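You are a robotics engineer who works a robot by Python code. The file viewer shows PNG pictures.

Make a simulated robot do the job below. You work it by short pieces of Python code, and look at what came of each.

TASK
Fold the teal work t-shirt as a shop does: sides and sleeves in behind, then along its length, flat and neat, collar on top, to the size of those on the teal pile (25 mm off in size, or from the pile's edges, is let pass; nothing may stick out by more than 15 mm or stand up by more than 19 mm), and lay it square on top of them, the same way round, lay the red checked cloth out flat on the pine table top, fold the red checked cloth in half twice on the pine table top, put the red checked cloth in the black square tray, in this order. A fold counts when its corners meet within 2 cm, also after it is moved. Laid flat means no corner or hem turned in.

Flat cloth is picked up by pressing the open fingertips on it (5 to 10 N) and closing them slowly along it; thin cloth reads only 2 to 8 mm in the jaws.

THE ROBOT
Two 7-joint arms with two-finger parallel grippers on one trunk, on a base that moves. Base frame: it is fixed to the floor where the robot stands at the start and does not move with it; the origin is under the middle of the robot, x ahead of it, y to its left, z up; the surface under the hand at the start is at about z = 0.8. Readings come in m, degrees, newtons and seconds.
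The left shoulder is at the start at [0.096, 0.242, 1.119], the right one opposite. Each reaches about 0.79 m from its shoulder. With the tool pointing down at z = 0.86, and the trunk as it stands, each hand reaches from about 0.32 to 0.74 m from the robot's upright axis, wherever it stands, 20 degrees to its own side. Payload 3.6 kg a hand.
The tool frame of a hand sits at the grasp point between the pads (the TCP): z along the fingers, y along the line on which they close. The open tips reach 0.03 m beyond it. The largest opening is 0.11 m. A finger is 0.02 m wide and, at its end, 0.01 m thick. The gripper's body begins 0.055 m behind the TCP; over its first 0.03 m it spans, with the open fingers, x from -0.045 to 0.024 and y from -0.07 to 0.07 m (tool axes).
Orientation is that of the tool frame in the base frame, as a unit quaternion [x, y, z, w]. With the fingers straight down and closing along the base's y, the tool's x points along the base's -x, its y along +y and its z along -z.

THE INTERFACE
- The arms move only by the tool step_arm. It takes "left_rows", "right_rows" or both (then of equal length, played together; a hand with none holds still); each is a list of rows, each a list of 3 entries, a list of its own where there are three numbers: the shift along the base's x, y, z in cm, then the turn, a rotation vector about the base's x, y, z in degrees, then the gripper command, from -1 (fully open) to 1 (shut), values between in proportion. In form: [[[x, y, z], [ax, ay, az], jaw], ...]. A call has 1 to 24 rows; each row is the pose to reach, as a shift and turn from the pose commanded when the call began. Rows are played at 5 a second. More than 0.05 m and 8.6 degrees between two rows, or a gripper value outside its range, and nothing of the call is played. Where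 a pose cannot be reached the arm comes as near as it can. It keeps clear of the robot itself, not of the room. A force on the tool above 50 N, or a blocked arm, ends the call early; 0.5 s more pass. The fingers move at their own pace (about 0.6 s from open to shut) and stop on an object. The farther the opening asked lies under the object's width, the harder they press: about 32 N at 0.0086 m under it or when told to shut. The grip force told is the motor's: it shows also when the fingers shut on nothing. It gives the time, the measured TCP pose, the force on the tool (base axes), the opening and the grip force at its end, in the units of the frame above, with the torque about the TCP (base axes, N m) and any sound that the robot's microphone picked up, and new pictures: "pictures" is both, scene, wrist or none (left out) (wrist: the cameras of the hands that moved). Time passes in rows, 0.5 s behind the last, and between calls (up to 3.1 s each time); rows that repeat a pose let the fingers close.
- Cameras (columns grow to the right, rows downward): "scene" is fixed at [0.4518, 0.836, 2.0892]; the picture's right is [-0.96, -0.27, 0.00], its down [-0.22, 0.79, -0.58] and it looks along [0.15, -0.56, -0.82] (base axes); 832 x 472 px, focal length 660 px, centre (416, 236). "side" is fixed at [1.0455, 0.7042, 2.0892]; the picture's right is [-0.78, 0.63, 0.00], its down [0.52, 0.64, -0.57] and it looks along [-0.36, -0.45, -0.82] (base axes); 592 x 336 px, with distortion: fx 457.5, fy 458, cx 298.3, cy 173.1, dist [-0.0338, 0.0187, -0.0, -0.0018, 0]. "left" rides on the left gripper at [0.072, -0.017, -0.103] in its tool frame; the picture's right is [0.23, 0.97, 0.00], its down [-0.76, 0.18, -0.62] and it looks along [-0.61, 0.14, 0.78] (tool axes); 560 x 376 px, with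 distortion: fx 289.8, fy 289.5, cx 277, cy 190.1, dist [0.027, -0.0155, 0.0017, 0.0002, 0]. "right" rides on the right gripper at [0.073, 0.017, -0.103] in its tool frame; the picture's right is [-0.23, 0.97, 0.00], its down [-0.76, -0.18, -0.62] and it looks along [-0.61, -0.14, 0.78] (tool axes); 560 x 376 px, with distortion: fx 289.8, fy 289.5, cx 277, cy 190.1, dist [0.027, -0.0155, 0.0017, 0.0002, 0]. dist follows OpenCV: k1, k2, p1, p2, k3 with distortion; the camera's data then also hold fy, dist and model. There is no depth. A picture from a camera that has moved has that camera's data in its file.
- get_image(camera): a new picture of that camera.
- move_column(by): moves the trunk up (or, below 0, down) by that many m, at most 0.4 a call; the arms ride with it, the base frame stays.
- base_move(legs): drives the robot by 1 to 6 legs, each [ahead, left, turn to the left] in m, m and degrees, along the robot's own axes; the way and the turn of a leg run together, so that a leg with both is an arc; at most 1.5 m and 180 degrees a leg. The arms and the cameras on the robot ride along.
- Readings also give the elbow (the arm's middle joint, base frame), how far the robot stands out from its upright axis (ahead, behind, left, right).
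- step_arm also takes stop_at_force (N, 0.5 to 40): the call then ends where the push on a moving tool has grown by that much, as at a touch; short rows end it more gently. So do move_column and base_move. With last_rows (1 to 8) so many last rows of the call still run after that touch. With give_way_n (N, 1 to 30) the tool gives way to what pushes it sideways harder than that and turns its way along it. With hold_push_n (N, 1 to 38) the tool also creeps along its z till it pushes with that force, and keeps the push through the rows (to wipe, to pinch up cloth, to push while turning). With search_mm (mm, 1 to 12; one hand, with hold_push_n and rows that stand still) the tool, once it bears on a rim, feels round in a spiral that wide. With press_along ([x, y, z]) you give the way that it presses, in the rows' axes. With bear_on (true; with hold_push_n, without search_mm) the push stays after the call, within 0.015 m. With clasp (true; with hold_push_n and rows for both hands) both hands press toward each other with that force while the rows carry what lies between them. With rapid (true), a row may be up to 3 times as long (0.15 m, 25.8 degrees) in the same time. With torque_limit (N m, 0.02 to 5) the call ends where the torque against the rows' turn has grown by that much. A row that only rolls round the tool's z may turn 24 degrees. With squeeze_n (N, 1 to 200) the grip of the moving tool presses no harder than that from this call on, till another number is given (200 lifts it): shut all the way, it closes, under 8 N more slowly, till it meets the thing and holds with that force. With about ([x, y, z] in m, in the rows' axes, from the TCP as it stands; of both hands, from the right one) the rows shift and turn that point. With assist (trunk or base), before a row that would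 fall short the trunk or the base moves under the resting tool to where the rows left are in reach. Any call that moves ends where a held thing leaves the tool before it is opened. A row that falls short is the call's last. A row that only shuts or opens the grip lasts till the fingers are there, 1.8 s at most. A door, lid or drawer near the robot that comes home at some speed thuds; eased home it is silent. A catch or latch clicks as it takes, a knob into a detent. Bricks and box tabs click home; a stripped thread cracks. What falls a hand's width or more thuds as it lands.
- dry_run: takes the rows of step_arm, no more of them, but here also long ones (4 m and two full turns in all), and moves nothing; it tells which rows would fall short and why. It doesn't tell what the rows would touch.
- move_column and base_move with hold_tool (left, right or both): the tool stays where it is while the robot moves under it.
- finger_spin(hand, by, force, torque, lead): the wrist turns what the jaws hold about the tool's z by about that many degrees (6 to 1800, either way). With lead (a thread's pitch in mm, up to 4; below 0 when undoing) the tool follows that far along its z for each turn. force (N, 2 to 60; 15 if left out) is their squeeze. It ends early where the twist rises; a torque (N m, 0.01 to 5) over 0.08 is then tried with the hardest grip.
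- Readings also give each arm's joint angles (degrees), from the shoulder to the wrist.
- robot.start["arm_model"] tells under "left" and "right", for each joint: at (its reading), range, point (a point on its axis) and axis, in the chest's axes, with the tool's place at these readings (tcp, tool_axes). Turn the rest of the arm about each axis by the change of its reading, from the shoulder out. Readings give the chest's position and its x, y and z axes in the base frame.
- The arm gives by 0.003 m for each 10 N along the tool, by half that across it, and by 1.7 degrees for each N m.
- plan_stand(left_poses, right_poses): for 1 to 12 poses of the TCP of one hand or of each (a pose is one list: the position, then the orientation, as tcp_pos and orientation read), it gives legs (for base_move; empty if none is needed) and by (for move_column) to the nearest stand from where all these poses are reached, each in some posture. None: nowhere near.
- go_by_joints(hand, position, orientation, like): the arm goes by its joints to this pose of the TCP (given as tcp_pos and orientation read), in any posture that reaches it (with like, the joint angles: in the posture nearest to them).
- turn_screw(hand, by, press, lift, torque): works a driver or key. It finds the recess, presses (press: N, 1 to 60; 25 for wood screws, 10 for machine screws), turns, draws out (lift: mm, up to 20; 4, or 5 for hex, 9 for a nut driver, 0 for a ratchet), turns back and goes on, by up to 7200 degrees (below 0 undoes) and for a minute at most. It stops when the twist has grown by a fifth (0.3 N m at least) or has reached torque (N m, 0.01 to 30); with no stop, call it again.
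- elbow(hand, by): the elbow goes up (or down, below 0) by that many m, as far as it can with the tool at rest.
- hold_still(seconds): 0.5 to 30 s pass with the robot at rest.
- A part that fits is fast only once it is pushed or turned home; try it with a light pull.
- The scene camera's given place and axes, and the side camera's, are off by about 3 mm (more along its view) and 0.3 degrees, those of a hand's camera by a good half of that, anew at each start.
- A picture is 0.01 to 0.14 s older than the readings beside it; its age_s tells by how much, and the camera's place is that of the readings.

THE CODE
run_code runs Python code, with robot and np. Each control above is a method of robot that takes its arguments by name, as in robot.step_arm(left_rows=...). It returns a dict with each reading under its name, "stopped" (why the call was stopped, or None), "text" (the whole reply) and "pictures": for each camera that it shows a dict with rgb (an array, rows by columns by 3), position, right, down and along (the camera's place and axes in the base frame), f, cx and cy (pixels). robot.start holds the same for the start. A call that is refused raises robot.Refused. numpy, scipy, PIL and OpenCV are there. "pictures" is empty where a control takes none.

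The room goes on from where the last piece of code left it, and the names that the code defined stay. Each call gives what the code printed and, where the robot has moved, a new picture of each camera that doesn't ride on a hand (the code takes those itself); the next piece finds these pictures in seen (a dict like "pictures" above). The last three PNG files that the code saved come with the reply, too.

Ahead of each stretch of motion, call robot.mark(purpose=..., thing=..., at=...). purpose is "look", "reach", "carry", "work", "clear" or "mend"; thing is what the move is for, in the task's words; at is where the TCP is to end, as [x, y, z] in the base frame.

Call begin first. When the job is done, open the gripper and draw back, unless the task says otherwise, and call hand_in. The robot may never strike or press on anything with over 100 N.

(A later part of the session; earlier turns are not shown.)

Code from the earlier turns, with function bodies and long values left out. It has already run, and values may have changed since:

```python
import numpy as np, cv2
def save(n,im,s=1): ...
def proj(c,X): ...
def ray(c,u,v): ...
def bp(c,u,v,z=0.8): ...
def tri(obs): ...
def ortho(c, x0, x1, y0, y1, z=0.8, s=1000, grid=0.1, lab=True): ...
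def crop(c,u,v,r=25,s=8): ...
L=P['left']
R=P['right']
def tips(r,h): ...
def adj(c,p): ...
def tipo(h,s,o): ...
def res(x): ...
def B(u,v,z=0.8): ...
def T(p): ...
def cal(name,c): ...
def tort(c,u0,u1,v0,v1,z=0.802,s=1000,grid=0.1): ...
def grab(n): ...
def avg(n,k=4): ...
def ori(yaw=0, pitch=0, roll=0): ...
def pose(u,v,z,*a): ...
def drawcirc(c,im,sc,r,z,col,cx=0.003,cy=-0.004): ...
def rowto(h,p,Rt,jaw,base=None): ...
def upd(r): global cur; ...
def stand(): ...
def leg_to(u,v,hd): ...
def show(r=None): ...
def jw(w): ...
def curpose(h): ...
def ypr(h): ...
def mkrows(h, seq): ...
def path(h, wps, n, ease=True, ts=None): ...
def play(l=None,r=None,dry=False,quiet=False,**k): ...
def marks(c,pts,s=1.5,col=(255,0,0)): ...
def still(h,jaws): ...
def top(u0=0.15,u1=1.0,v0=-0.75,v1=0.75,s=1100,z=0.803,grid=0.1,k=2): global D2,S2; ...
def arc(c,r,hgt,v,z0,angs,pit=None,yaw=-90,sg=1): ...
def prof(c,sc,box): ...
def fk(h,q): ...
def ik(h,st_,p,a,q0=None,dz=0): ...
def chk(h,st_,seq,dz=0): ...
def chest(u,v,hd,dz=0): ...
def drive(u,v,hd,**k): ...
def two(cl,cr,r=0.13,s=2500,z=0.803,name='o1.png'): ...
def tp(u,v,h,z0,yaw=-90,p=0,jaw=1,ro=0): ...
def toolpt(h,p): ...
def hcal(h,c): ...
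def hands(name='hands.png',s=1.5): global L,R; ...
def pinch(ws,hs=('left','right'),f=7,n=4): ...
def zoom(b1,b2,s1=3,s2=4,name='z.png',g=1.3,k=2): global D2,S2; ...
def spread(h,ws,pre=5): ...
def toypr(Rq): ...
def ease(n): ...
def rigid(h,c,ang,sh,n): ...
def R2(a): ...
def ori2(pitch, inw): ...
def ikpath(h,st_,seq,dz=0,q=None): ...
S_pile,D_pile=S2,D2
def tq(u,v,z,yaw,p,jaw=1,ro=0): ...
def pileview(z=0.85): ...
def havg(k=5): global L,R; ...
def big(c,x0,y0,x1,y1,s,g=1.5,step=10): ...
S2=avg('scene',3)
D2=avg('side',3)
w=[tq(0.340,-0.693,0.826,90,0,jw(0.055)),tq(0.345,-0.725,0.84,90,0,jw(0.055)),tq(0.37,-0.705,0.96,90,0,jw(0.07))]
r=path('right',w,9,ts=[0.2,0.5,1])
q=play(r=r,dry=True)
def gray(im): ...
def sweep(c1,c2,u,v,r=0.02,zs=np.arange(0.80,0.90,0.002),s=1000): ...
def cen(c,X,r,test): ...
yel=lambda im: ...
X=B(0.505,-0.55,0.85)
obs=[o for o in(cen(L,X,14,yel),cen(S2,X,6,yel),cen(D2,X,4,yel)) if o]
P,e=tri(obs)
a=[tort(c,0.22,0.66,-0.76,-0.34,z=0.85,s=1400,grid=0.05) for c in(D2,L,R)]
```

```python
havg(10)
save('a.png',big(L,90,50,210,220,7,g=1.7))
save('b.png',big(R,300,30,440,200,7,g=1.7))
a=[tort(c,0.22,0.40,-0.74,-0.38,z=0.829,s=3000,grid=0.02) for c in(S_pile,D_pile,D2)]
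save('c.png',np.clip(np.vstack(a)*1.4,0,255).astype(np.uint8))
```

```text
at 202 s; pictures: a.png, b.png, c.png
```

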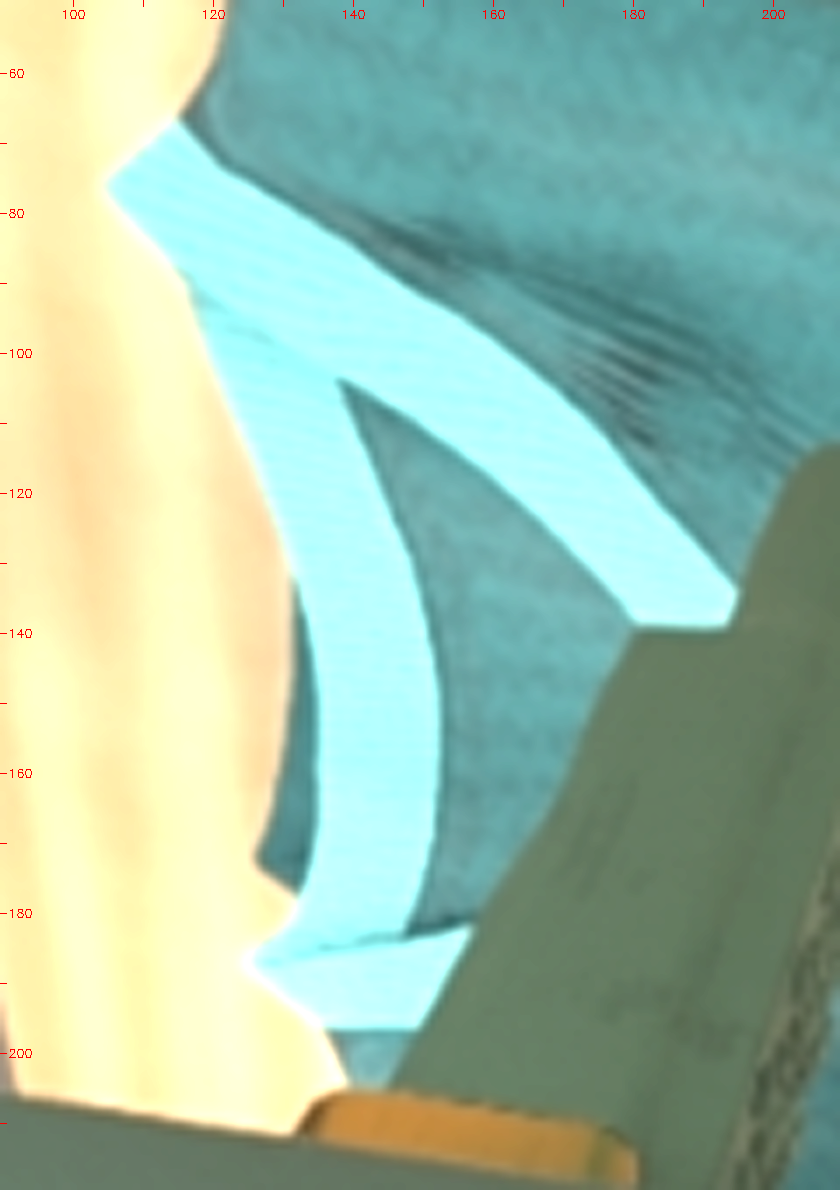

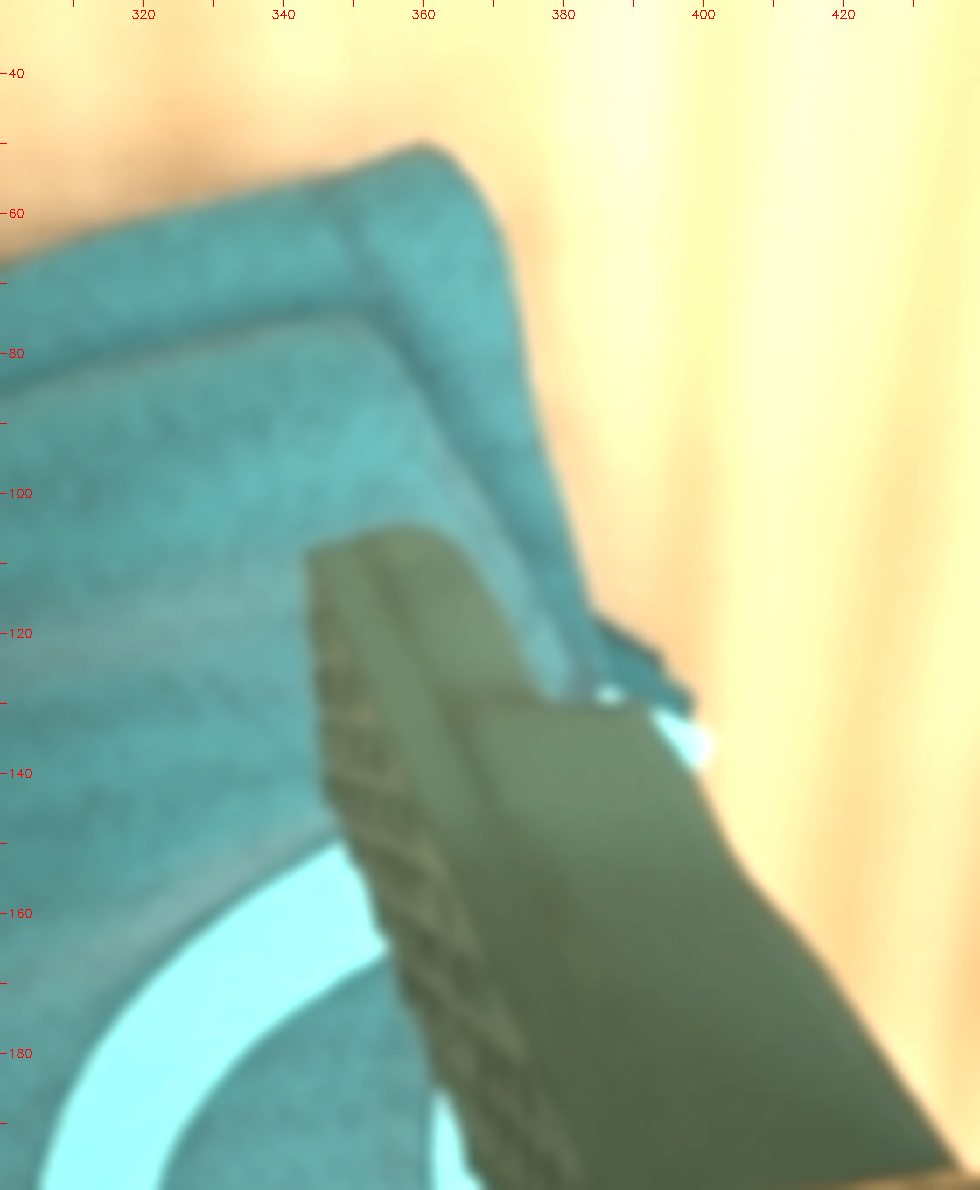

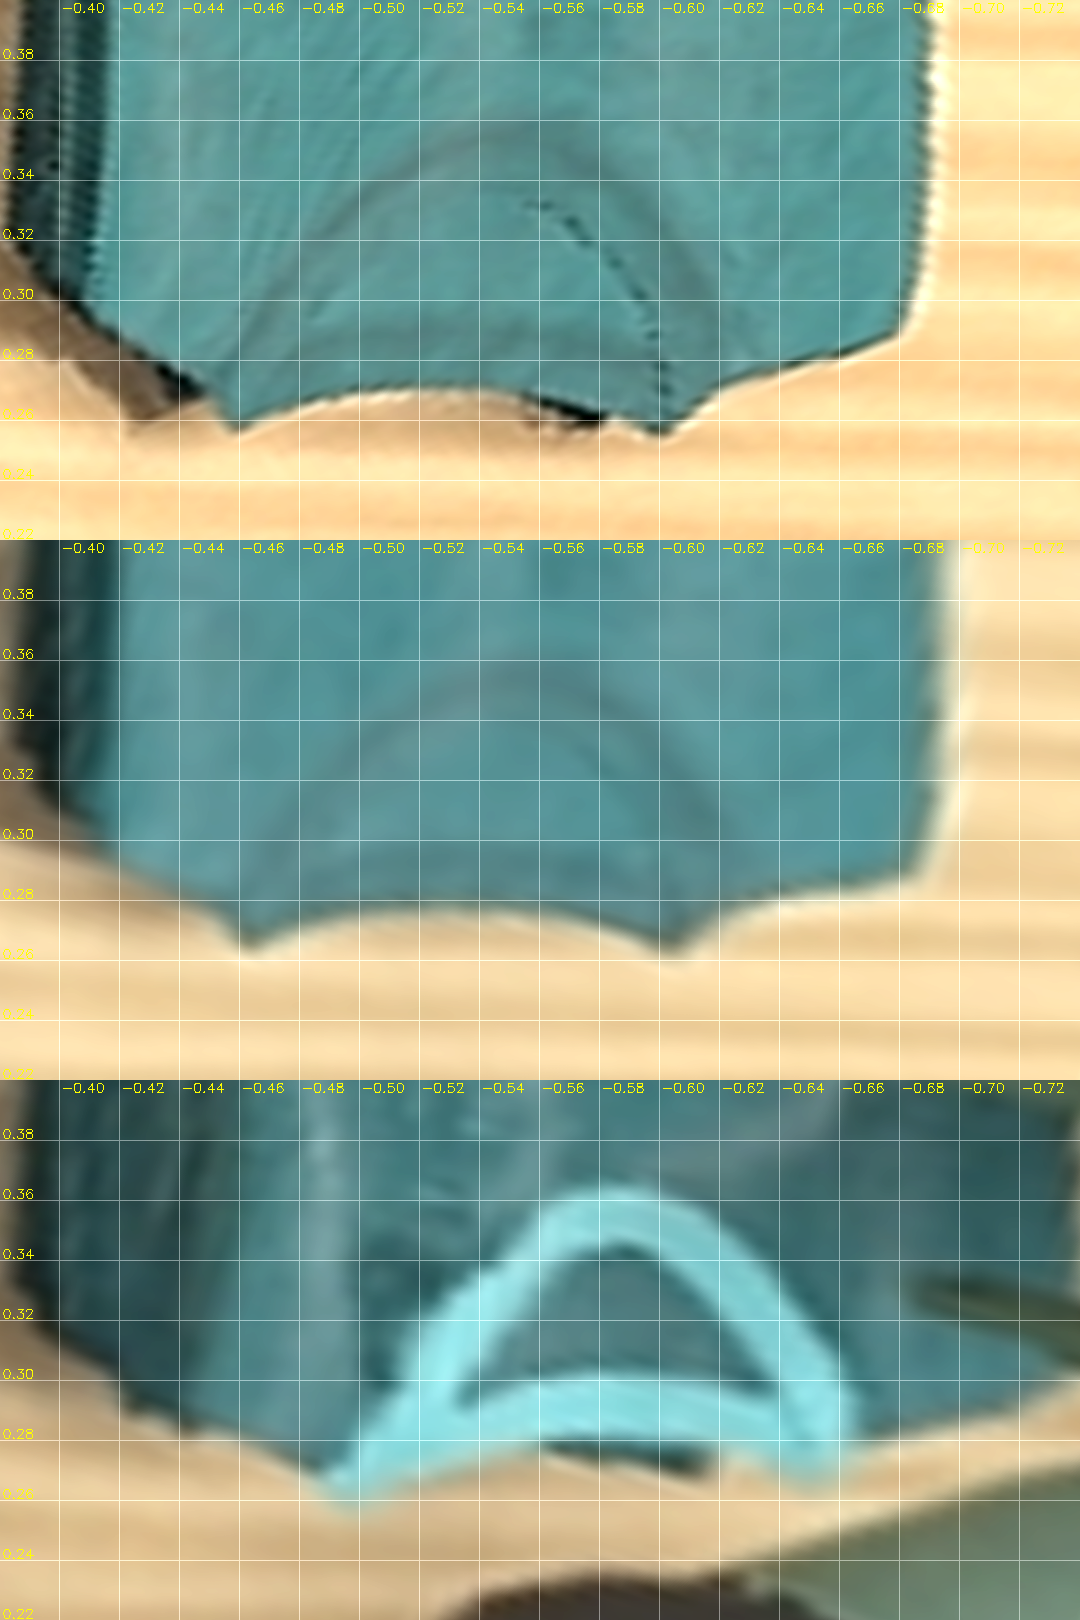

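```python
havg(12);La,Ra=L,R
l=path('left',[(0.36,-0.40,1.07,-90,3,0,jw(0.07))],3);r=path('right',[(0.315,-0.69,0.99,90,0,0,jw(0.07))],3)
q=play(l,r,dry=True)
if 'every row' in q['text']:
    robot.mark(purpose='look',thing='teal work t-shirt',at=list(B(0.315,-0.69,0.99)))
    play(l,r);havg(12);Lb,Rb=L,R
    save('h.png',np.clip(np.vstack([np.hstack([La['rgb'],Ra['rgb']]),np.hstack([Lb['rgb'],Rb['rgb']])])*1.3,0,255).astype(np.uint8))
```

```text
every row is in reach
t 202.7 stopped: None stand [-0.027 -0.538 -1.98 ]
  left [ 0.3596 -0.3999  1.0707] ypr [-90.    3.1   0.1] F [-0.2  0.   0. ] w 0.0697 g 0.1 [125.5, 42.4, -84.9, 126.1, 153.1, -118.5, 37.4]
  right [ 0.3149 -0.6899  0.9901] ypr [89.9 -0.1  0.1] F [-0.1  0.4  0.4] w 0.0704 g 0.0 [113.2, 42.5, -86.3, 136.6, 140.1, -111.8, 39.3]
  >> ["left joints allow a turn about the tool's z of: [230.0, -170.0]", "right joints allow a turn about the tool's z of: [190.0, -240.0]"]
at 203 s; pictures: scene, side, h.png
```

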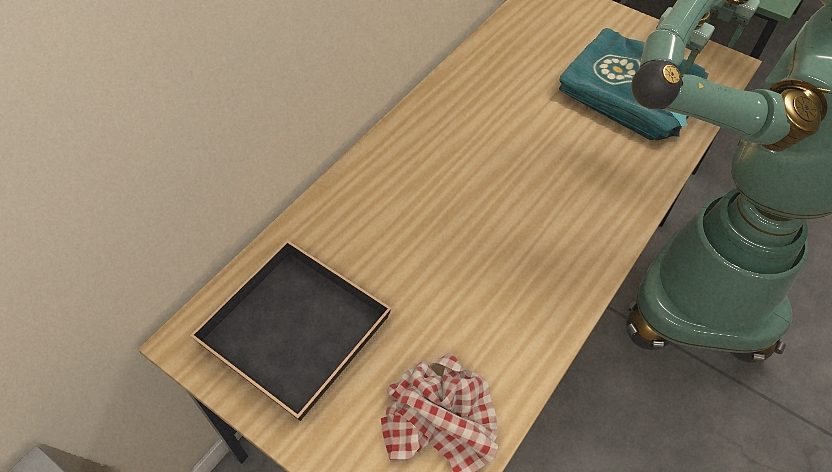

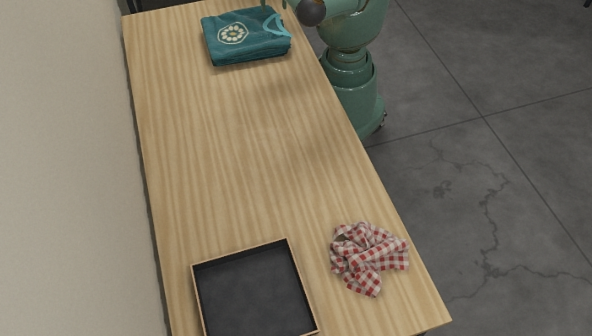

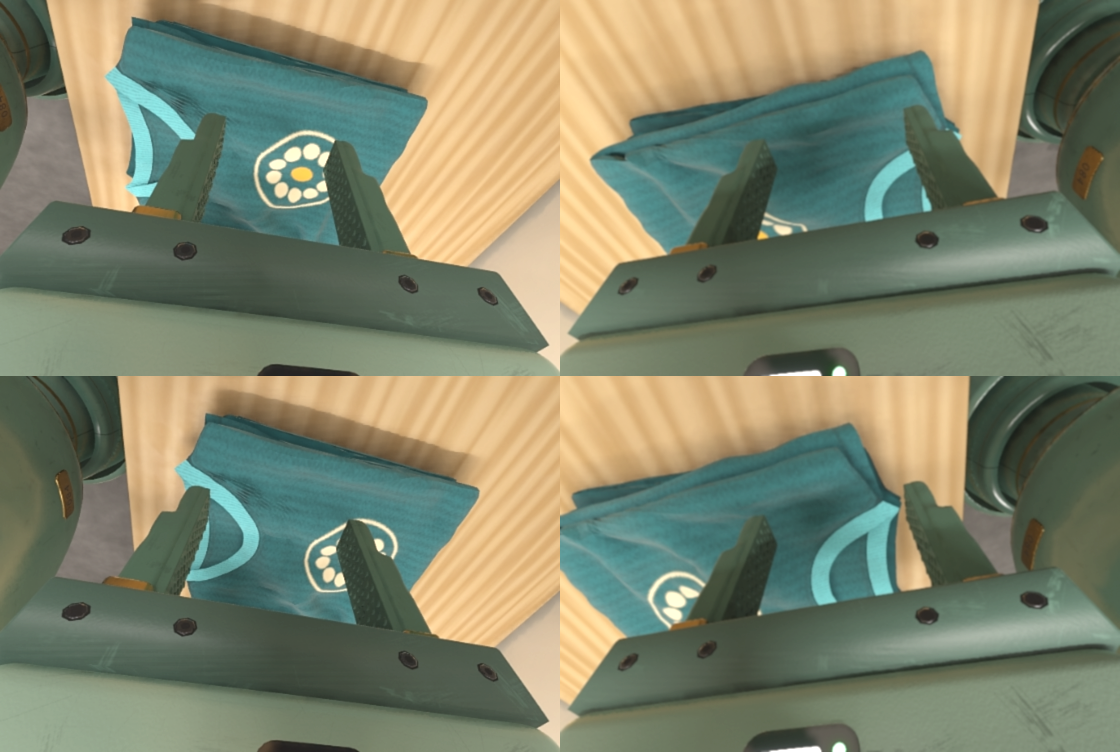

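```python
def hmap(ca,cb,u0,u1,v0,v1,zs=np.arange(0.80,0.895,0.002),s=1000,win=9,s1=0.9,s2=4):
    def prep(c):
        rgb=c['rgb'].astype(np.float32);g=np.log(rgb[...,1]+rgb[...,2]+10)
        m=((rgb[...,2]>rgb[...,0]*1.25)).astype(np.uint8);m=cv2.erode(m,np.ones((5,5),np.uint8)).astype(np.float32)
        bl=lambda x,sg:cv2.GaussianBlur(x*m,(0,0),sg)/(cv2.GaussianBlur(m,(0,0),sg)+1e-6)
        d=(bl(g,s1)-bl(g,s2))*m
        d=d/np.sqrt(cv2.GaussianBlur(d*d,(0,0),5)+1e-5)
        return d,m
    A,MA=prep(ca);Bm,MB=prep(cb)
    us=u1-(np.arange(int((u1-u0)*s))+.5)/s;vs=v1-(np.arange(int((v1-v0)*s))+.5)/s;V,U=np.meshgrid(vs,us)
    Rm=np.array([B(1,0,0),B(0,1,0),B(0,0,1)]);sc=[]
    for z in zs:
        X=np.stack([U,V,np.full_like(U,z)],-1)@Rm
        o=[]
        for c,I,M in((ca,A,MA),(cb,Bm,MB)):
            uv=proj(c,X).astype(np.float32);o.append((cv2.remap(I,uv[...,0],uv[...,1],cv2.INTER_CUBIC),cv2.remap(M,uv[...,0],uv[...,1],cv2.INTER_LINEAR)))
        m=(o[0][1]*o[1][1]);a=o[0][0]*m;b=o[1][0]*m;G=lambda x:cv2.GaussianBlur(x,(0,0),win)
        sc.append(G(a*b)/np.sqrt(G(a*a)*G(b*b)+1e-4)*np.clip(G(m)*2,0,1))
    sc=np.array(sc);i=sc.argmax(0);return us,vs,zs[i],sc.max(0)
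def ptab(us,vs,Z,C,st=20,th=0.45):
    print('      '+' '.join('%5.2f'%v for v in vs[10::st]))
    for i in range(10,len(us),st): print('%5.2f '%us[i]+' '.join(('%5d'%round((Z[i,j]-0.829)*1000) if C[i,j]>th else '    .') for j in range(10,len(vs),st)))
HL=hmap(La,Lb,0.25,0.65,-0.72,-0.38);HR=hmap(Ra,Rb,0.25,0.65,-0.72,-0.38)
ptab(*HL);ptab(*HR)
def col(H,th=0.45):
    im=cv2.applyColorMap(np.clip((H[2]-0.825)/0.055*255,0,255).astype(np.uint8),cv2.COLORMAP_JET)[...,::-1].copy();im[H[3]<th]=0;return cv2.resize(im,None,fx=2,fy=2)
save('c.png',np.hstack([col(HL),col(HR)]))
```

```text
-0.39 -0.41 -0.43 -0.45 -0.47 -0.49 -0.51 -0.53 -0.55 -0.57 -0.59 -0.61 -0.63 -0.65 -0.67 -0.69 -0.71
 0.64     .     .   -23   -29   -29   -15    -7   -27   -25     .     .     .     .     .     .     .     .
 0.62     .     .     1    -5    -7    27    -1   -11     .     .     .     .     .     .     .     .     .
 0.60     .    37    23    19    31    29     5     .     .     .     .     .     .     .     .     .     .
 0.58     .     .     .     .   -21   -29     .     .     .     .     .     .     .     .   -27    -7     .
 0.56     .     .     .     .     .   -29     .     .     .     .     .     .     .    -5    15   -29   -29
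 0.54     .    65     .     .    27     .     .     .     .     .     .     .    17    27    17    -3     .
 0.52     .     .     .     .    25     .     .     .     .     .     .     .    27    35    15     .   -23
 0.50     .     .     .     .    25     .     .     .     .     .     .    39    27    33     .     .     .
 0.48     .     .     .     .    29   -29     .     .     .     .     .    53    49     .     .     .     .
 0.46     .     7   -27     .    37    33     .     .     .     .     .    57    39     .     .     .     .
 0.44     .    43     .     .    33    35     .   -29   -29     .     .     .     7   -15   -29     .     .
 0.42     .     .     .     .    29   -27    27    23    41     .     .    27     9    -9   -29     .     .
 0.40     .     .     .     .    29     .     .    39     .     .   -25   -29     7    -9   -29   -29     .
 0.38     .     .     .     .    31     .     .     .     .     .     .     .     .     .     .     .     .
 0.36     .   -15   -21    31    27    27    21     .     .     .     .     .     .     .     .     .     .
 0.34     .     .   -23    31    21    21    19    13     .     .     .     .     .     .     .     .     .
 0.32     .     .   -21    27    15    15    13    19    17    17    15     .     .     .     .     .     .
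 0.30     .     .     3    13     7    -7     .     .     .    17    17    17     .     .     .     .     .
 0.28     .     .     .     .     1     .     .     .     .     .     .     .     .     .     .     .     .
 0.26     .     .     .     .     .     .     .     .     .     .     .     .     .     .     .     .     .
      -0.39 -0.41 -0.43 -0.45 -0.47 -0.49 -0.51 -0.53 -0.55 -0.57 -0.59 -0.61 -0.63 -0.65 -0.67 -0.69 -0.71
 0.64     .     .     .     .     .     .     .     .     .     .     .     .     .     .     .     .     .
 0.62     .     .     .     .     .     .     .     .     .    27    27     .     .     .     .     .     .
 0.60     .     .     .     .     .     .     .     .     .    35    37    39    37    37     9     .     .
 0.58     .     .     .     .     .     .     .     .     .    35    37    33    31    31    33    -7     .
 0.56     .     .     .     .     .     .     .     .     .     .    47    37    37    35    35    29     .
 0.54     .     .     .     .     .     .     .     .     .     .     .    35    39    39    31    29     .
 0.52     .     .     .     .     .     .     .     .     .     .     .     .    41    35    39    35    37
 0.50     .     .     .     .     .     .     .     .     .     .     .     .     .    51    43    41    47
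 0.48     .     .     .     .     .     .     .     .     .     .     .     .     .     .    45    41     .
 0.46     .     .     .     .     .     .     .     .     .     .     .     .     .     .    39    41    39
 0.44     .     .     .     .     .     .     .     .     .     .     .     .     .    37    41    39     .
 0.42     .     .     .     .     .     .     .     .     .     .     .     .     .    57    41    39     .
 0.40     .     .     .     .     .     .     .     .     .    39    41    33     .     .    41    39    49
 0.38     .     .     .     .     .     .     .     .    31    29    31    29    29    33    41    39    53
 0.36     .     .     .     .     .     .     .     .    27    25    25    25    29    31    39    37    45
 0.34     .     .     .     .     .     .     .    11    23    23    23    25    29    29    39    39    45
 0.32     .     .     .     .     .     .     .    11    19    19    25    27    29     .    37    35    41
 0.30     .     .     .     .     .     .     .     .    17     .     .     .     .     .    25    25     .
 0.28     .     .     .     .     .     .     .     .     .     .     .     .     .     .     .     .     .
 0.26     .     .     .     .     .     .     .     .     .     .     .     .     .     .     .     .     .
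at 203 s; pictures: c.png
```

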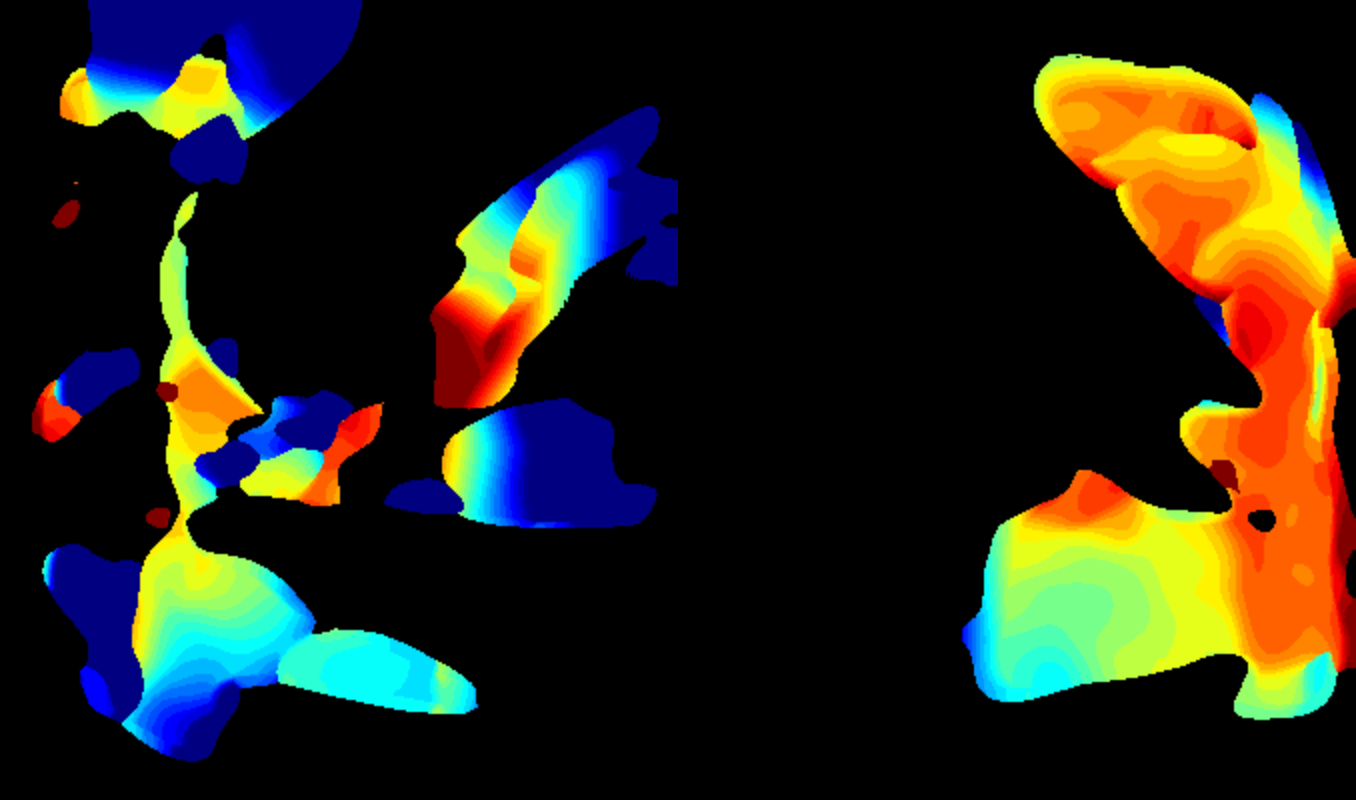

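```python
def tabz(ca,cb,u0,u1,v0,v1):
    zs=np.arange(0.77,0.84,0.001);o=[]
    for z in zs:
        a,b=[gray(tort(c,u0,u1,v0,v1,z=z,s=1000,grid=None)) for c in(ca,cb)]
        f=lambda x:cv2.GaussianBlur(x,(0,0),1)-cv2.GaussianBlur(x,(0,0),8);a=f(a)[5:-5,5:-5];b=f(b)[5:-5,5:-5]
        o.append((a*b).sum()/np.sqrt((a*a).sum()*(b*b).sum()))
    i=np.argmax(o);return round(zs[i],3),round(float(o[i]),2)
for reg in[(0.28,0.38,-0.77,-0.725),(0.38,0.48,-0.77,-0.725),(0.48,0.58,-0.76,-0.72),(0.2,0.26,-0.74,-0.69)]: print('R',reg,tabz(Ra,Rb,*reg))
for reg in[(0.32,0.42,-0.375,-0.34),(0.45,0.55,-0.375,-0.33),(0.66,0.76,-0.48,-0.40),(0.2,0.25,-0.48,-0.42)]: print('L',reg,tabz(La,Lb,*reg))
print(T(Ra['position']),T(Rb['position']),T(La['position']),T(Lb['position']))
a=[tort(c,0.24,0.66,-0.74,-0.52,z=0.86,s=2200,grid=None) for c in(Ra,Rb)]+[tort(c,0.24,0.66,-0.60,-0.38,z=0.86,s=2200,grid=None) for c in(La,Lb)]
save('c.png',np.clip((np.hstack(a).astype(float)-30)*2.2,0,255).astype(np.uint8))
```

```text
R (0.28, 0.38, -0.77, -0.725) (np.float64(0.789), 0.78)
R (0.38, 0.48, -0.77, -0.725) (np.float64(0.786), 0.75)
R (0.48, 0.58, -0.76, -0.72) (np.float64(0.781), 0.86)
R (0.2, 0.26, -0.74, -0.69) (np.float64(0.791), 0.8)
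L (0.32, 0.42, -0.375, -0.34) (np.float64(0.802), -0.18)
L (0.45, 0.55, -0.375, -0.33) (np.float64(0.816), -0.08)
L (0.66, 0.76, -0.48, -0.4) (np.float64(0.819), 0.77)
L (0.2, 0.25, -0.48, -0.42) (np.float64(0.795), 0.98)
[ 0.35214856 -0.7778718   1.09229592] [ 0.2979185  -0.76303649  1.09340306] [ 0.40702547 -0.32504921  1.17141343] [ 0.33705291 -0.32557727  1.17232   ]
at 203 s; pictures: c.png
```

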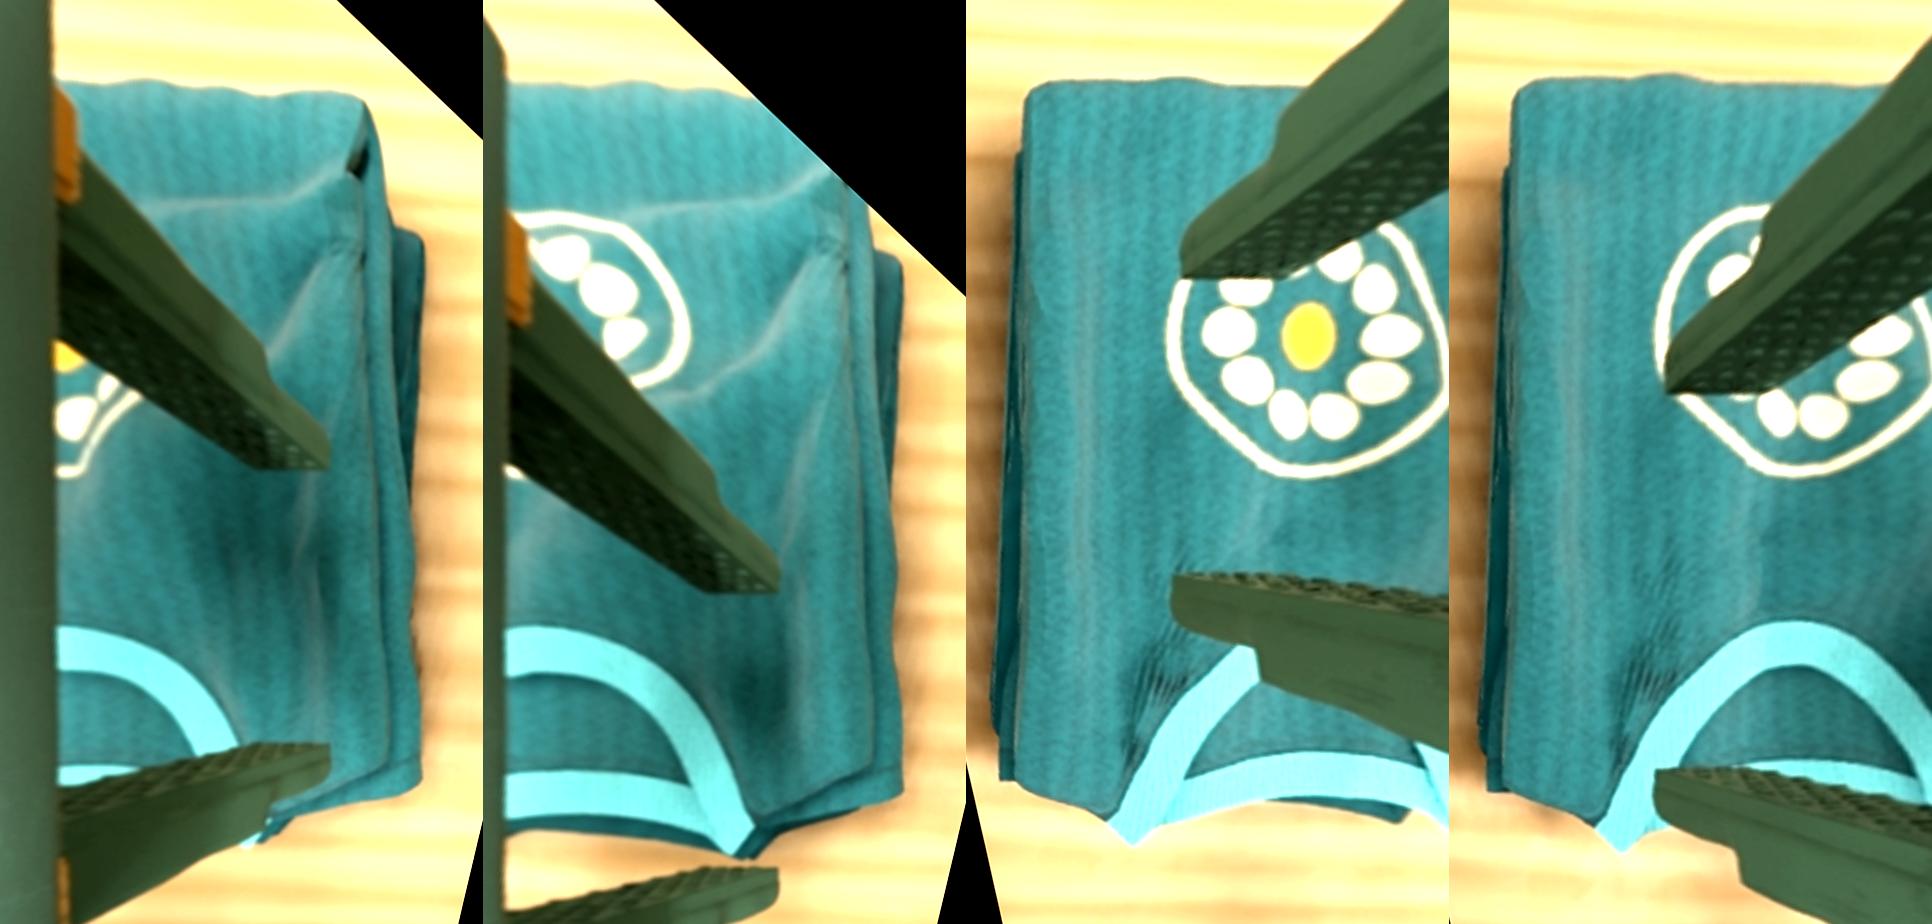

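```python
from scipy.optimize import minimize
from scipy.spatial.transform import Rotation as Rot
def rotc(c,rv,dp=(0,0,0)):
    c=dict(c);M=Rot.from_rotvec(np.radians(rv))
    for k in('right','down','along'): c[k]=M.apply(c[k])
    c['position']=c['position']+np.array(dp);return c
def woodprep(c):
    rgb=c['rgb'].astype(np.float32);m=((rgb[...,0]>rgb[...,2]*1.3)&(rgb[...,0]>130)).astype(np.uint8);m=cv2.erode(m,np.ones((9,9),np.uint8)).astype(np.float32)
    g=np.log(rgb.sum(2)+10);bl=lambda x,sg:cv2.GaussianBlur(x*m,(0,0),sg)/(cv2.GaussianBlur(m,(0,0),sg)+1e-6)
    d=(bl(g,1.2)-bl(g,7))*m;return d/np.sqrt(cv2.GaussianBlur(d*d,(0,0),10)+1e-5),m
def refine(ca,cb,u0=0.2,u1=0.93,v0=-0.88,v1=-0.2,z=0.802):
    A,MA=woodprep(ca);Bm,MB=woodprep(cb)
    V,U=np.meshgrid(np.arange(v0,v1,0.002),np.arange(u0,u1,0.002));Rm=np.array([B(1,0,0),B(0,1,0),B(0,0,1)]);X=np.stack([U,V,np.full_like(U,z)],-1)@Rm
    def smp(c,I,M):
        uv=proj(c,X).astype(np.float32);return cv2.remap(I,uv[...,0],uv[...,1],cv2.INTER_LINEAR),cv2.remap(M,uv[...,0],uv[...,1],cv2.INTER_LINEAR)
    a,ma=smp(ca,A,MA)
    def f(x):
        b,mb=smp(rotc(cb,x[:3]),Bm,MB);m=ma*mb;return -(a*b*m).sum()/np.sqrt((a*a*m).sum()*(b*b*m).sum())
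    r=minimize(f,np.zeros(3),method='Nelder-Mead',options=dict(initial_simplex=np.vstack([np.zeros(3),0.3*np.eye(3)]),xatol=0.005,fatol=1e-5))
    print('ncc',-f(np.zeros(3)),-r.fun,T(r.x));return rotc(cb,r.x)
Lb2=refine(La,Lb);Rb2=refine(Ra,Rb)
HL=hmap(La,Lb2,0.25,0.65,-0.72,-0.38);HR=hmap(Ra,Rb2,0.25,0.65,-0.72,-0.38)
ptab(*HL);ptab(*HR)
save('c.png',np.hstack([col(HL),col(HR)]))
```

```text
ncc 0.9687564 0.9847857356071472 [0.23560903 0.0054372  0.18777266]
ncc 0.88167 0.9485552906990051 [ 0.15693753 -0.18901502  0.14912543]
      -0.39 -0.41 -0.43 -0.45 -0.47 -0.49 -0.51 -0.53 -0.55 -0.57 -0.59 -0.61 -0.63 -0.65 -0.67 -0.69 -0.71
 0.64     .     .    -3    -1    -1     .   -29    -7     .     .     .     .     .     .     .     .     .
 0.62     .     .    27    29    29    27    23     7     .     .     .     .     .     .     .     .     .
 0.60     .    39    39    37    37    39    37     .     .     .     .     .     .     .     .     .     .
 0.58     .    37    35    33    33    35    33     .     .     .     .     .     .     .    -1    -5     .
 0.56     .    39    35    33    33   -29     .     .     .     .     .     .     .    23    15     .     .
 0.54     .    43    37    31    31   -29     .     .     .     .     .    33    35    33    15    -3     .
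 0.52     .    43    39    29    25   -29     .     .     .     .    51    31    31    33    15    -5     .
 0.50     .    43    39    29    25   -29     .     .     .     .    49    37    41    33    13     .     .
 0.48     .    43    41    29    31   -29   -25     .     .     .    53    49    49    29     .     .     .
 0.46     .    43    41    29    37    33     5   -29     .    61    45    51    39   -29     .     .     .
 0.44    65    43    39    29    37    41    37    29    43    47    47    29     5   -13     .     .     .
 0.42     .    45    41    31    35    39    35    33    43    43    45    33    15    -5   -27     .     .
 0.40     .    45    43    33    33     5    35    39    39    37    47    29    13    -7   -27     .     .
 0.38     .    45    43    33    33     .     .     .     .     .     .     .     .     .     .     .     .
 0.36     .    -9    39    31    33    35    27     .     .     .     .     .     .     .     .     .     .
 0.34     .    39    39    33    31    31    29    23    21     .     .     .     .     .     .     .     .
 0.32     .    35    35    31    27    27    23    23    19    19    19     .     .     .     .     .     .
 0.30     .    31    29    23    23     .     .     .     .    19    21    17     3     .     .     .     .
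 0.28     .     .     .    21     9     .     .     .     .     .     .     .     .     .     .     .     .
 0.26     .     .     .     .     .     .     .     .     .     .     .     .     .     .     .     .     .
      -0.39 -0.41 -0.43 -0.45 -0.47 -0.49 -0.51 -0.53 -0.55 -0.57 -0.59 -0.61 -0.63 -0.65 -0.67 -0.69 -0.71
 0.64     .     .     .     .     .     .     .     .     .     .     .     .     5     .     .     .     .
 0.62     .     .     .     .     .     .     .     .     .    27    27    27    25    19     .     .     .
 0.60     .     .     .     .     .     .     .     .    17    31    35    35    35    35   -29   -29     .
 0.58     .     .     .     .     .     .     .     .     .    29    29    31    33    35    37    -9     .
 0.56     .     .     .     .     .     .     .     .     .     .    23    33    37    39    39     1     .
 0.54     .     .     .     .     .     .     .     .     .     .     .    29    33    37    37     9     .
 0.52     .     .     .     .     .     .     .     .     .     .     .     .    29    31    41    15     .
 0.50     .     .     .     .     .     .     .     .     .     .     .     .     .    33    43    19     .
 0.48     .     .     .     .     .     .     .     .     .     .     .     .     .     .    45    23     .
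 0.46     .     .     .     .     .     .     .     .     .     .     .     .     .     .    41    17     .
 0.44     .     .     .     .     .     .     .     .     .     .     .     .    29    37    43    17     .
 0.42     .     .     .     .     .     .     .     .     .     .     .     .     .    39    43    19     .
 0.40     .     .     .     .     .     .     .     .     .    39    39    29     .     .     .    21     .
 0.38     .     .     .     .     .     .     .     .    31    29    29    27    27    31    37    35    43
 0.36     .     .     .     .     .     .     .     .    27    25    23    25    29    31    39    37     .
 0.34     .     .     .     .     .     .     .    11    21    21    21    23    27    29    39    39    43
 0.32     .     .     .     .     .     .     .    11    21    19    21    23    25     .    37    35    23
 0.30     .     .     .     .     .     .     .     .    19     .     .     .     .     .    29    31     .
 0.28     .     .     .     .     .     .     .     .     .     .     .     .     .     .     .     .     .
 0.26     .     .     .     .     .     .     .     .     .     .     .     .     .     .     .     .     .
at 203 s; pictures: c.png
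```

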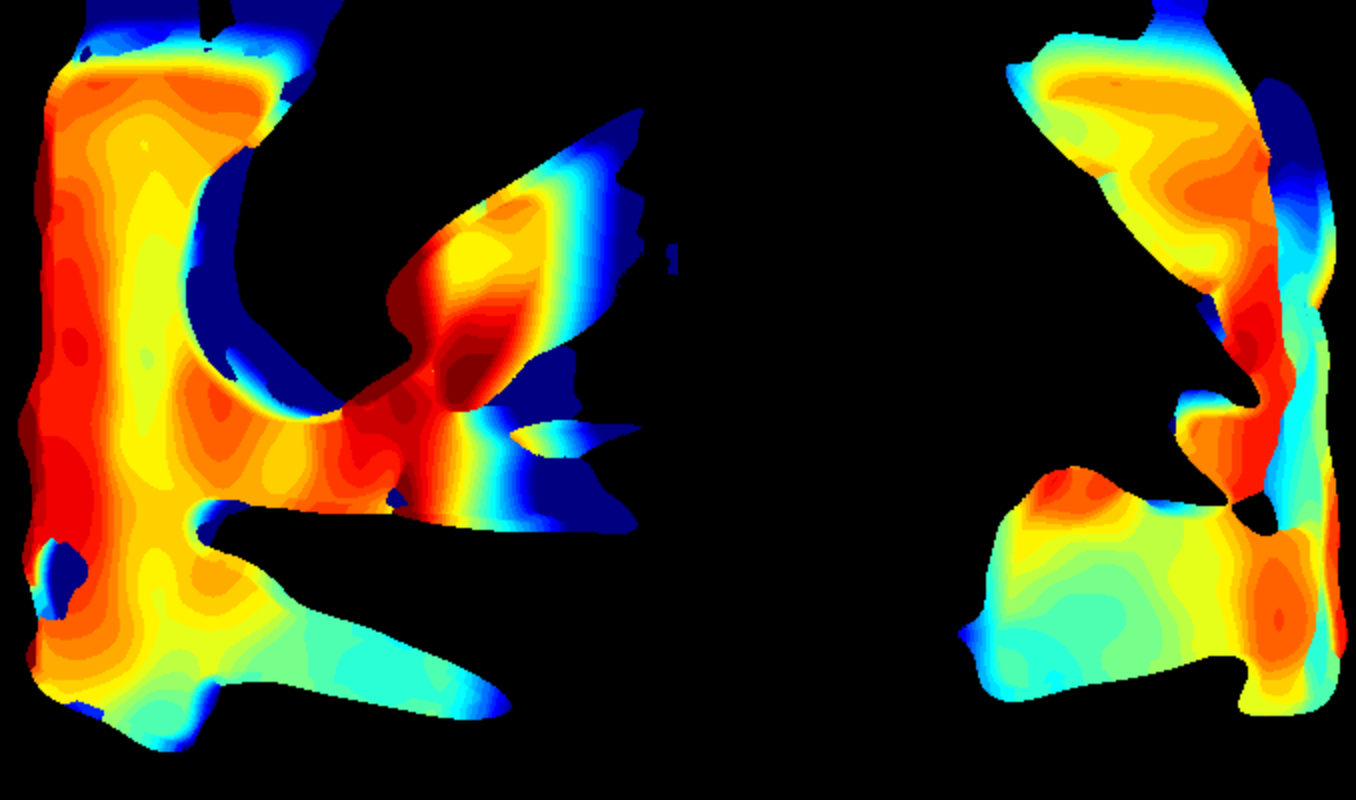

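```python
def tf(u,v,z,yaw,p,w,ro=0):
    # pose whose lower fingertip's outer edge is at (u,v,z)
    Rr=ori(yaw,p,ro);d=T(Rr.apply([0,0,1]));c=T(Rr.apply([0,1,0]));c=c if c[2]>0 else -c
    t=np.array([u,v,z])-0.03*d+(w/2+0.01)*c
    return (*t,yaw,p,ro,jw(w))
w=tf(0.262,-0.665,0.852,90,55,0.06);print(np.round(w,3))
for st in(-0.2,-0.25,-0.3):
    try: print(st,chk('right',(st,-0.538,-2),[(np.array(w[:3]),w[3:6])]))
    except Exception as e: print(e)
```

```text
[ 0.26  -0.665  0.902 90.    55.     0.    -0.091]
   right [ 0.2603685  -0.665       0.90197337] (90, 55, 0) [  94.   34. -108.  138.   55. -118.   56.] 0.0 0.0
-0.2 None
   right [ 0.2603685  -0.665       0.90197337] (90, 55, 0) [  95.   35. -106.  128.   51. -105.   45.] 0.0 0.0
-0.25 None
   right [ 0.2603685  -0.665       0.90197337] (90, 55, 0) [  96.   33. -105.  118.   49.  -94.   36.] 0.0 0.0
-0.3 None
at 203 s; pictures: none, as the robot has not moved
```

```python
robot.mark(purpose='mend',thing='teal work t-shirt',at=list(B(*w[:3])))
drive(-0.23,-0.538,-2,hold_tool='both')
r=path('right',[(0.27,-0.675,0.95,90,35,0,jw(0.06)),w],10)
q=play(r=r,dry=True)
if 'every row' in q['text']:
    play(r=r);havg(8);Rc=R
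    save('h.png',np.clip(cv2.resize(R['rgb'][0:280],None,fx=3,fy=3,interpolation=cv2.INTER_CUBIC)*1.4,0,255).astype(np.uint8))
```

```text
t 207.6 stopped: None stand [-0.231 -0.535 -1.98 ]
  left [ 0.3586 -0.4005  1.0702] ypr [-90.1   2.9   0.2] F [-0.2 -0.2 -0.2] w 0.0697 g 0.0 [114.8, 26.5, -82.9, 76.6, 142.4, -129.7, 9.7]
  right [ 0.3134 -0.6903  0.9896] ypr [89.9  0.   0.3] F [-0.   0.1  0.1] w 0.0704 g 0.1 [105.7, 29.1, -83.3, 88.9, 134.7, -121.5, 10.2]
every row is in reach
t 210.0 stopped: None stand [-0.231 -0.535 -1.98 ]
  left [ 0.3587 -0.4006  1.0702] ypr [-90.1   2.9   0.2] F [ 0.1 -0.7 -0.1] w 0.0697 g 0.1 [114.8, 26.6, -82.9, 76.6, 142.4, -129.6, 9.8]
  right [ 0.2605 -0.6648  0.9016] ypr [89.7 55.1 -0.1] F [-0.9  0.1  1.3] w 0.0603 g 0.0 [83.9, 36.6, -95.0, 133.0, 51.5, -114.9, 42.6]
  >> ["right joints allow a turn about the tool's z of: [210.0, -250.0]"]
at 210 s; pictures: scene, side, h.png
```

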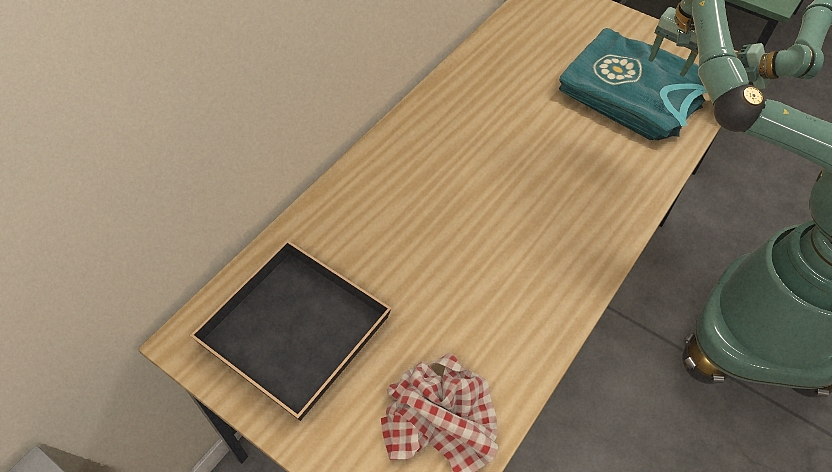

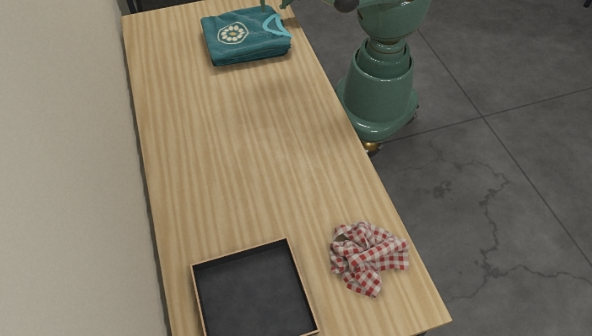

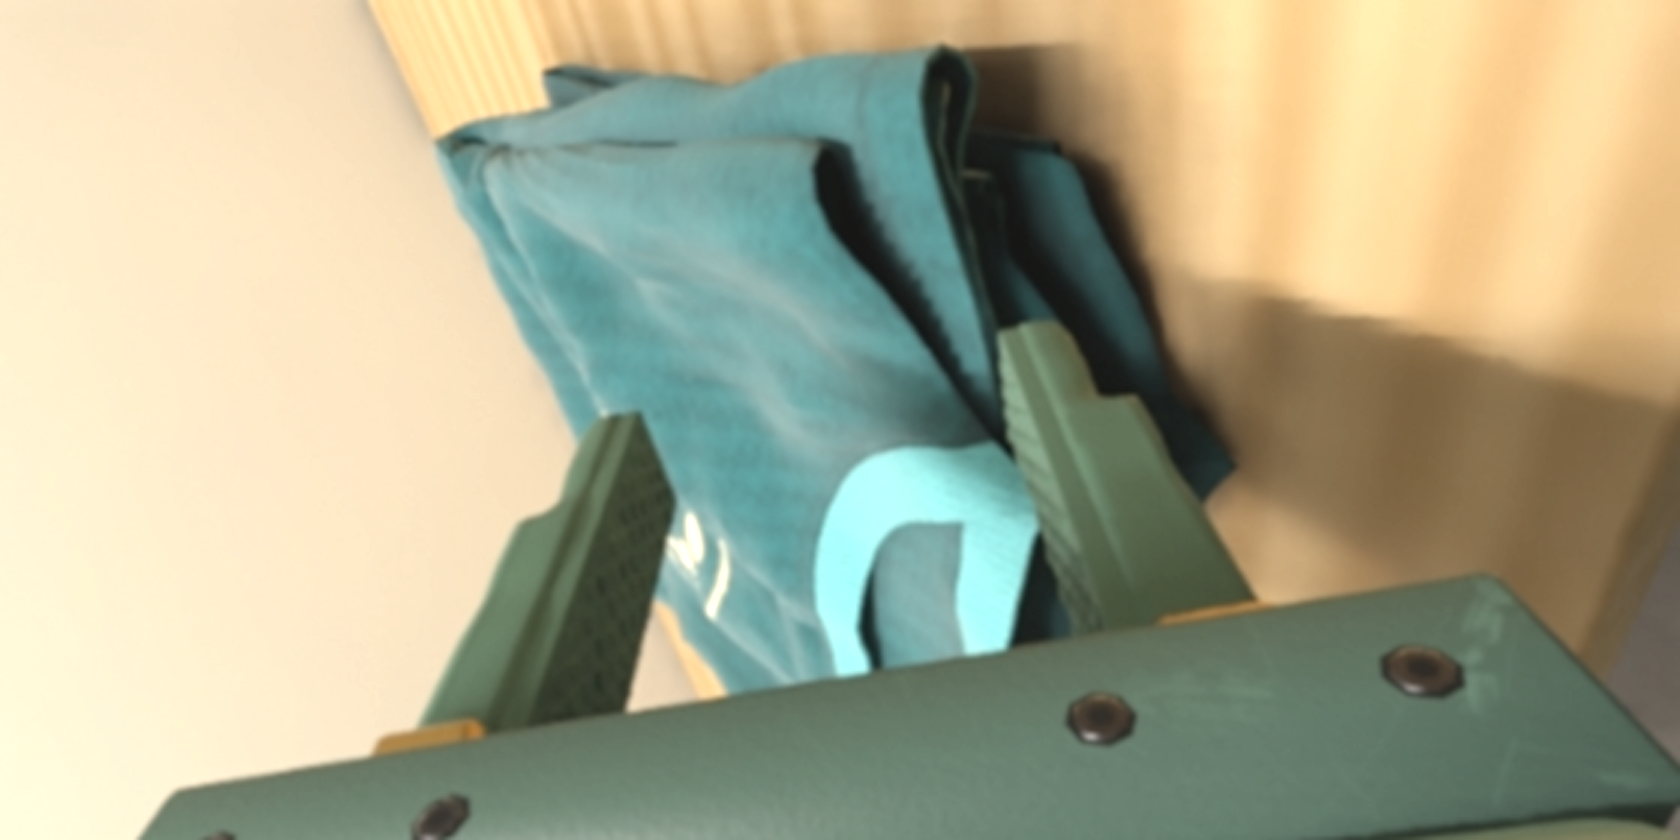

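```python
def front(c,u,v0,v1,z0,z1,s=6000,g=1.8,st=0.01):
    vs=v1-(np.arange(int((v1-v0)*s))+.5)/s;zs=z1-(np.arange(int((z1-z0)*s))+.5)/s;V,Z=np.meshgrid(vs,zs)
    Rm=np.array([B(1,0,0),B(0,1,0),B(0,0,1)]);uv=proj(c,np.stack([np.full_like(V,u),V,Z],-1)@Rm).astype(np.float32)
    im=cv2.remap(c['rgb'],uv[...,0],uv[...,1],cv2.INTER_CUBIC);im=np.clip(255*(im/255.)**(1/g),0,255).astype(np.uint8);ov=im.copy()
    for v in np.arange(np.ceil(v0/st)*st,v1,st):
        q=int((v1-v)*s);cv2.line(ov,(q,0),(q,len(im)),(255,255,255),1)
        for o in(im,ov): cv2.putText(o,'%.2f'%v,(q+2,12),0,0.45,(255,0,0),1)
    for z in np.arange(np.ceil(z0/st)*st,z1,st):
        q=int((z1-z)*s);cv2.line(ov,(0,q),(im.shape[1],q),(255,255,255),1)
        for o in(im,ov): cv2.putText(o,'%.2f'%z,(2,q-2),0,0.45,(255,0,0),1)
    return cv2.addWeighted(im,0.8,ov,0.2,0)
havg(15);Rc=R
save('f.png',front(R,0.295,-0.73,-0.55,0.79,0.91,s=8000))
print(T(R['position']))
save('c.png',np.clip(tort(Rb2,0.24,0.38,-0.73,-0.57,z=0.845,s=7000,grid=0.01)*1.6,0,255).astype(np.uint8))
```

```text
[ 0.16600243 -0.73747642  0.94602323]
at 210 s; pictures: f.png, c.png
```

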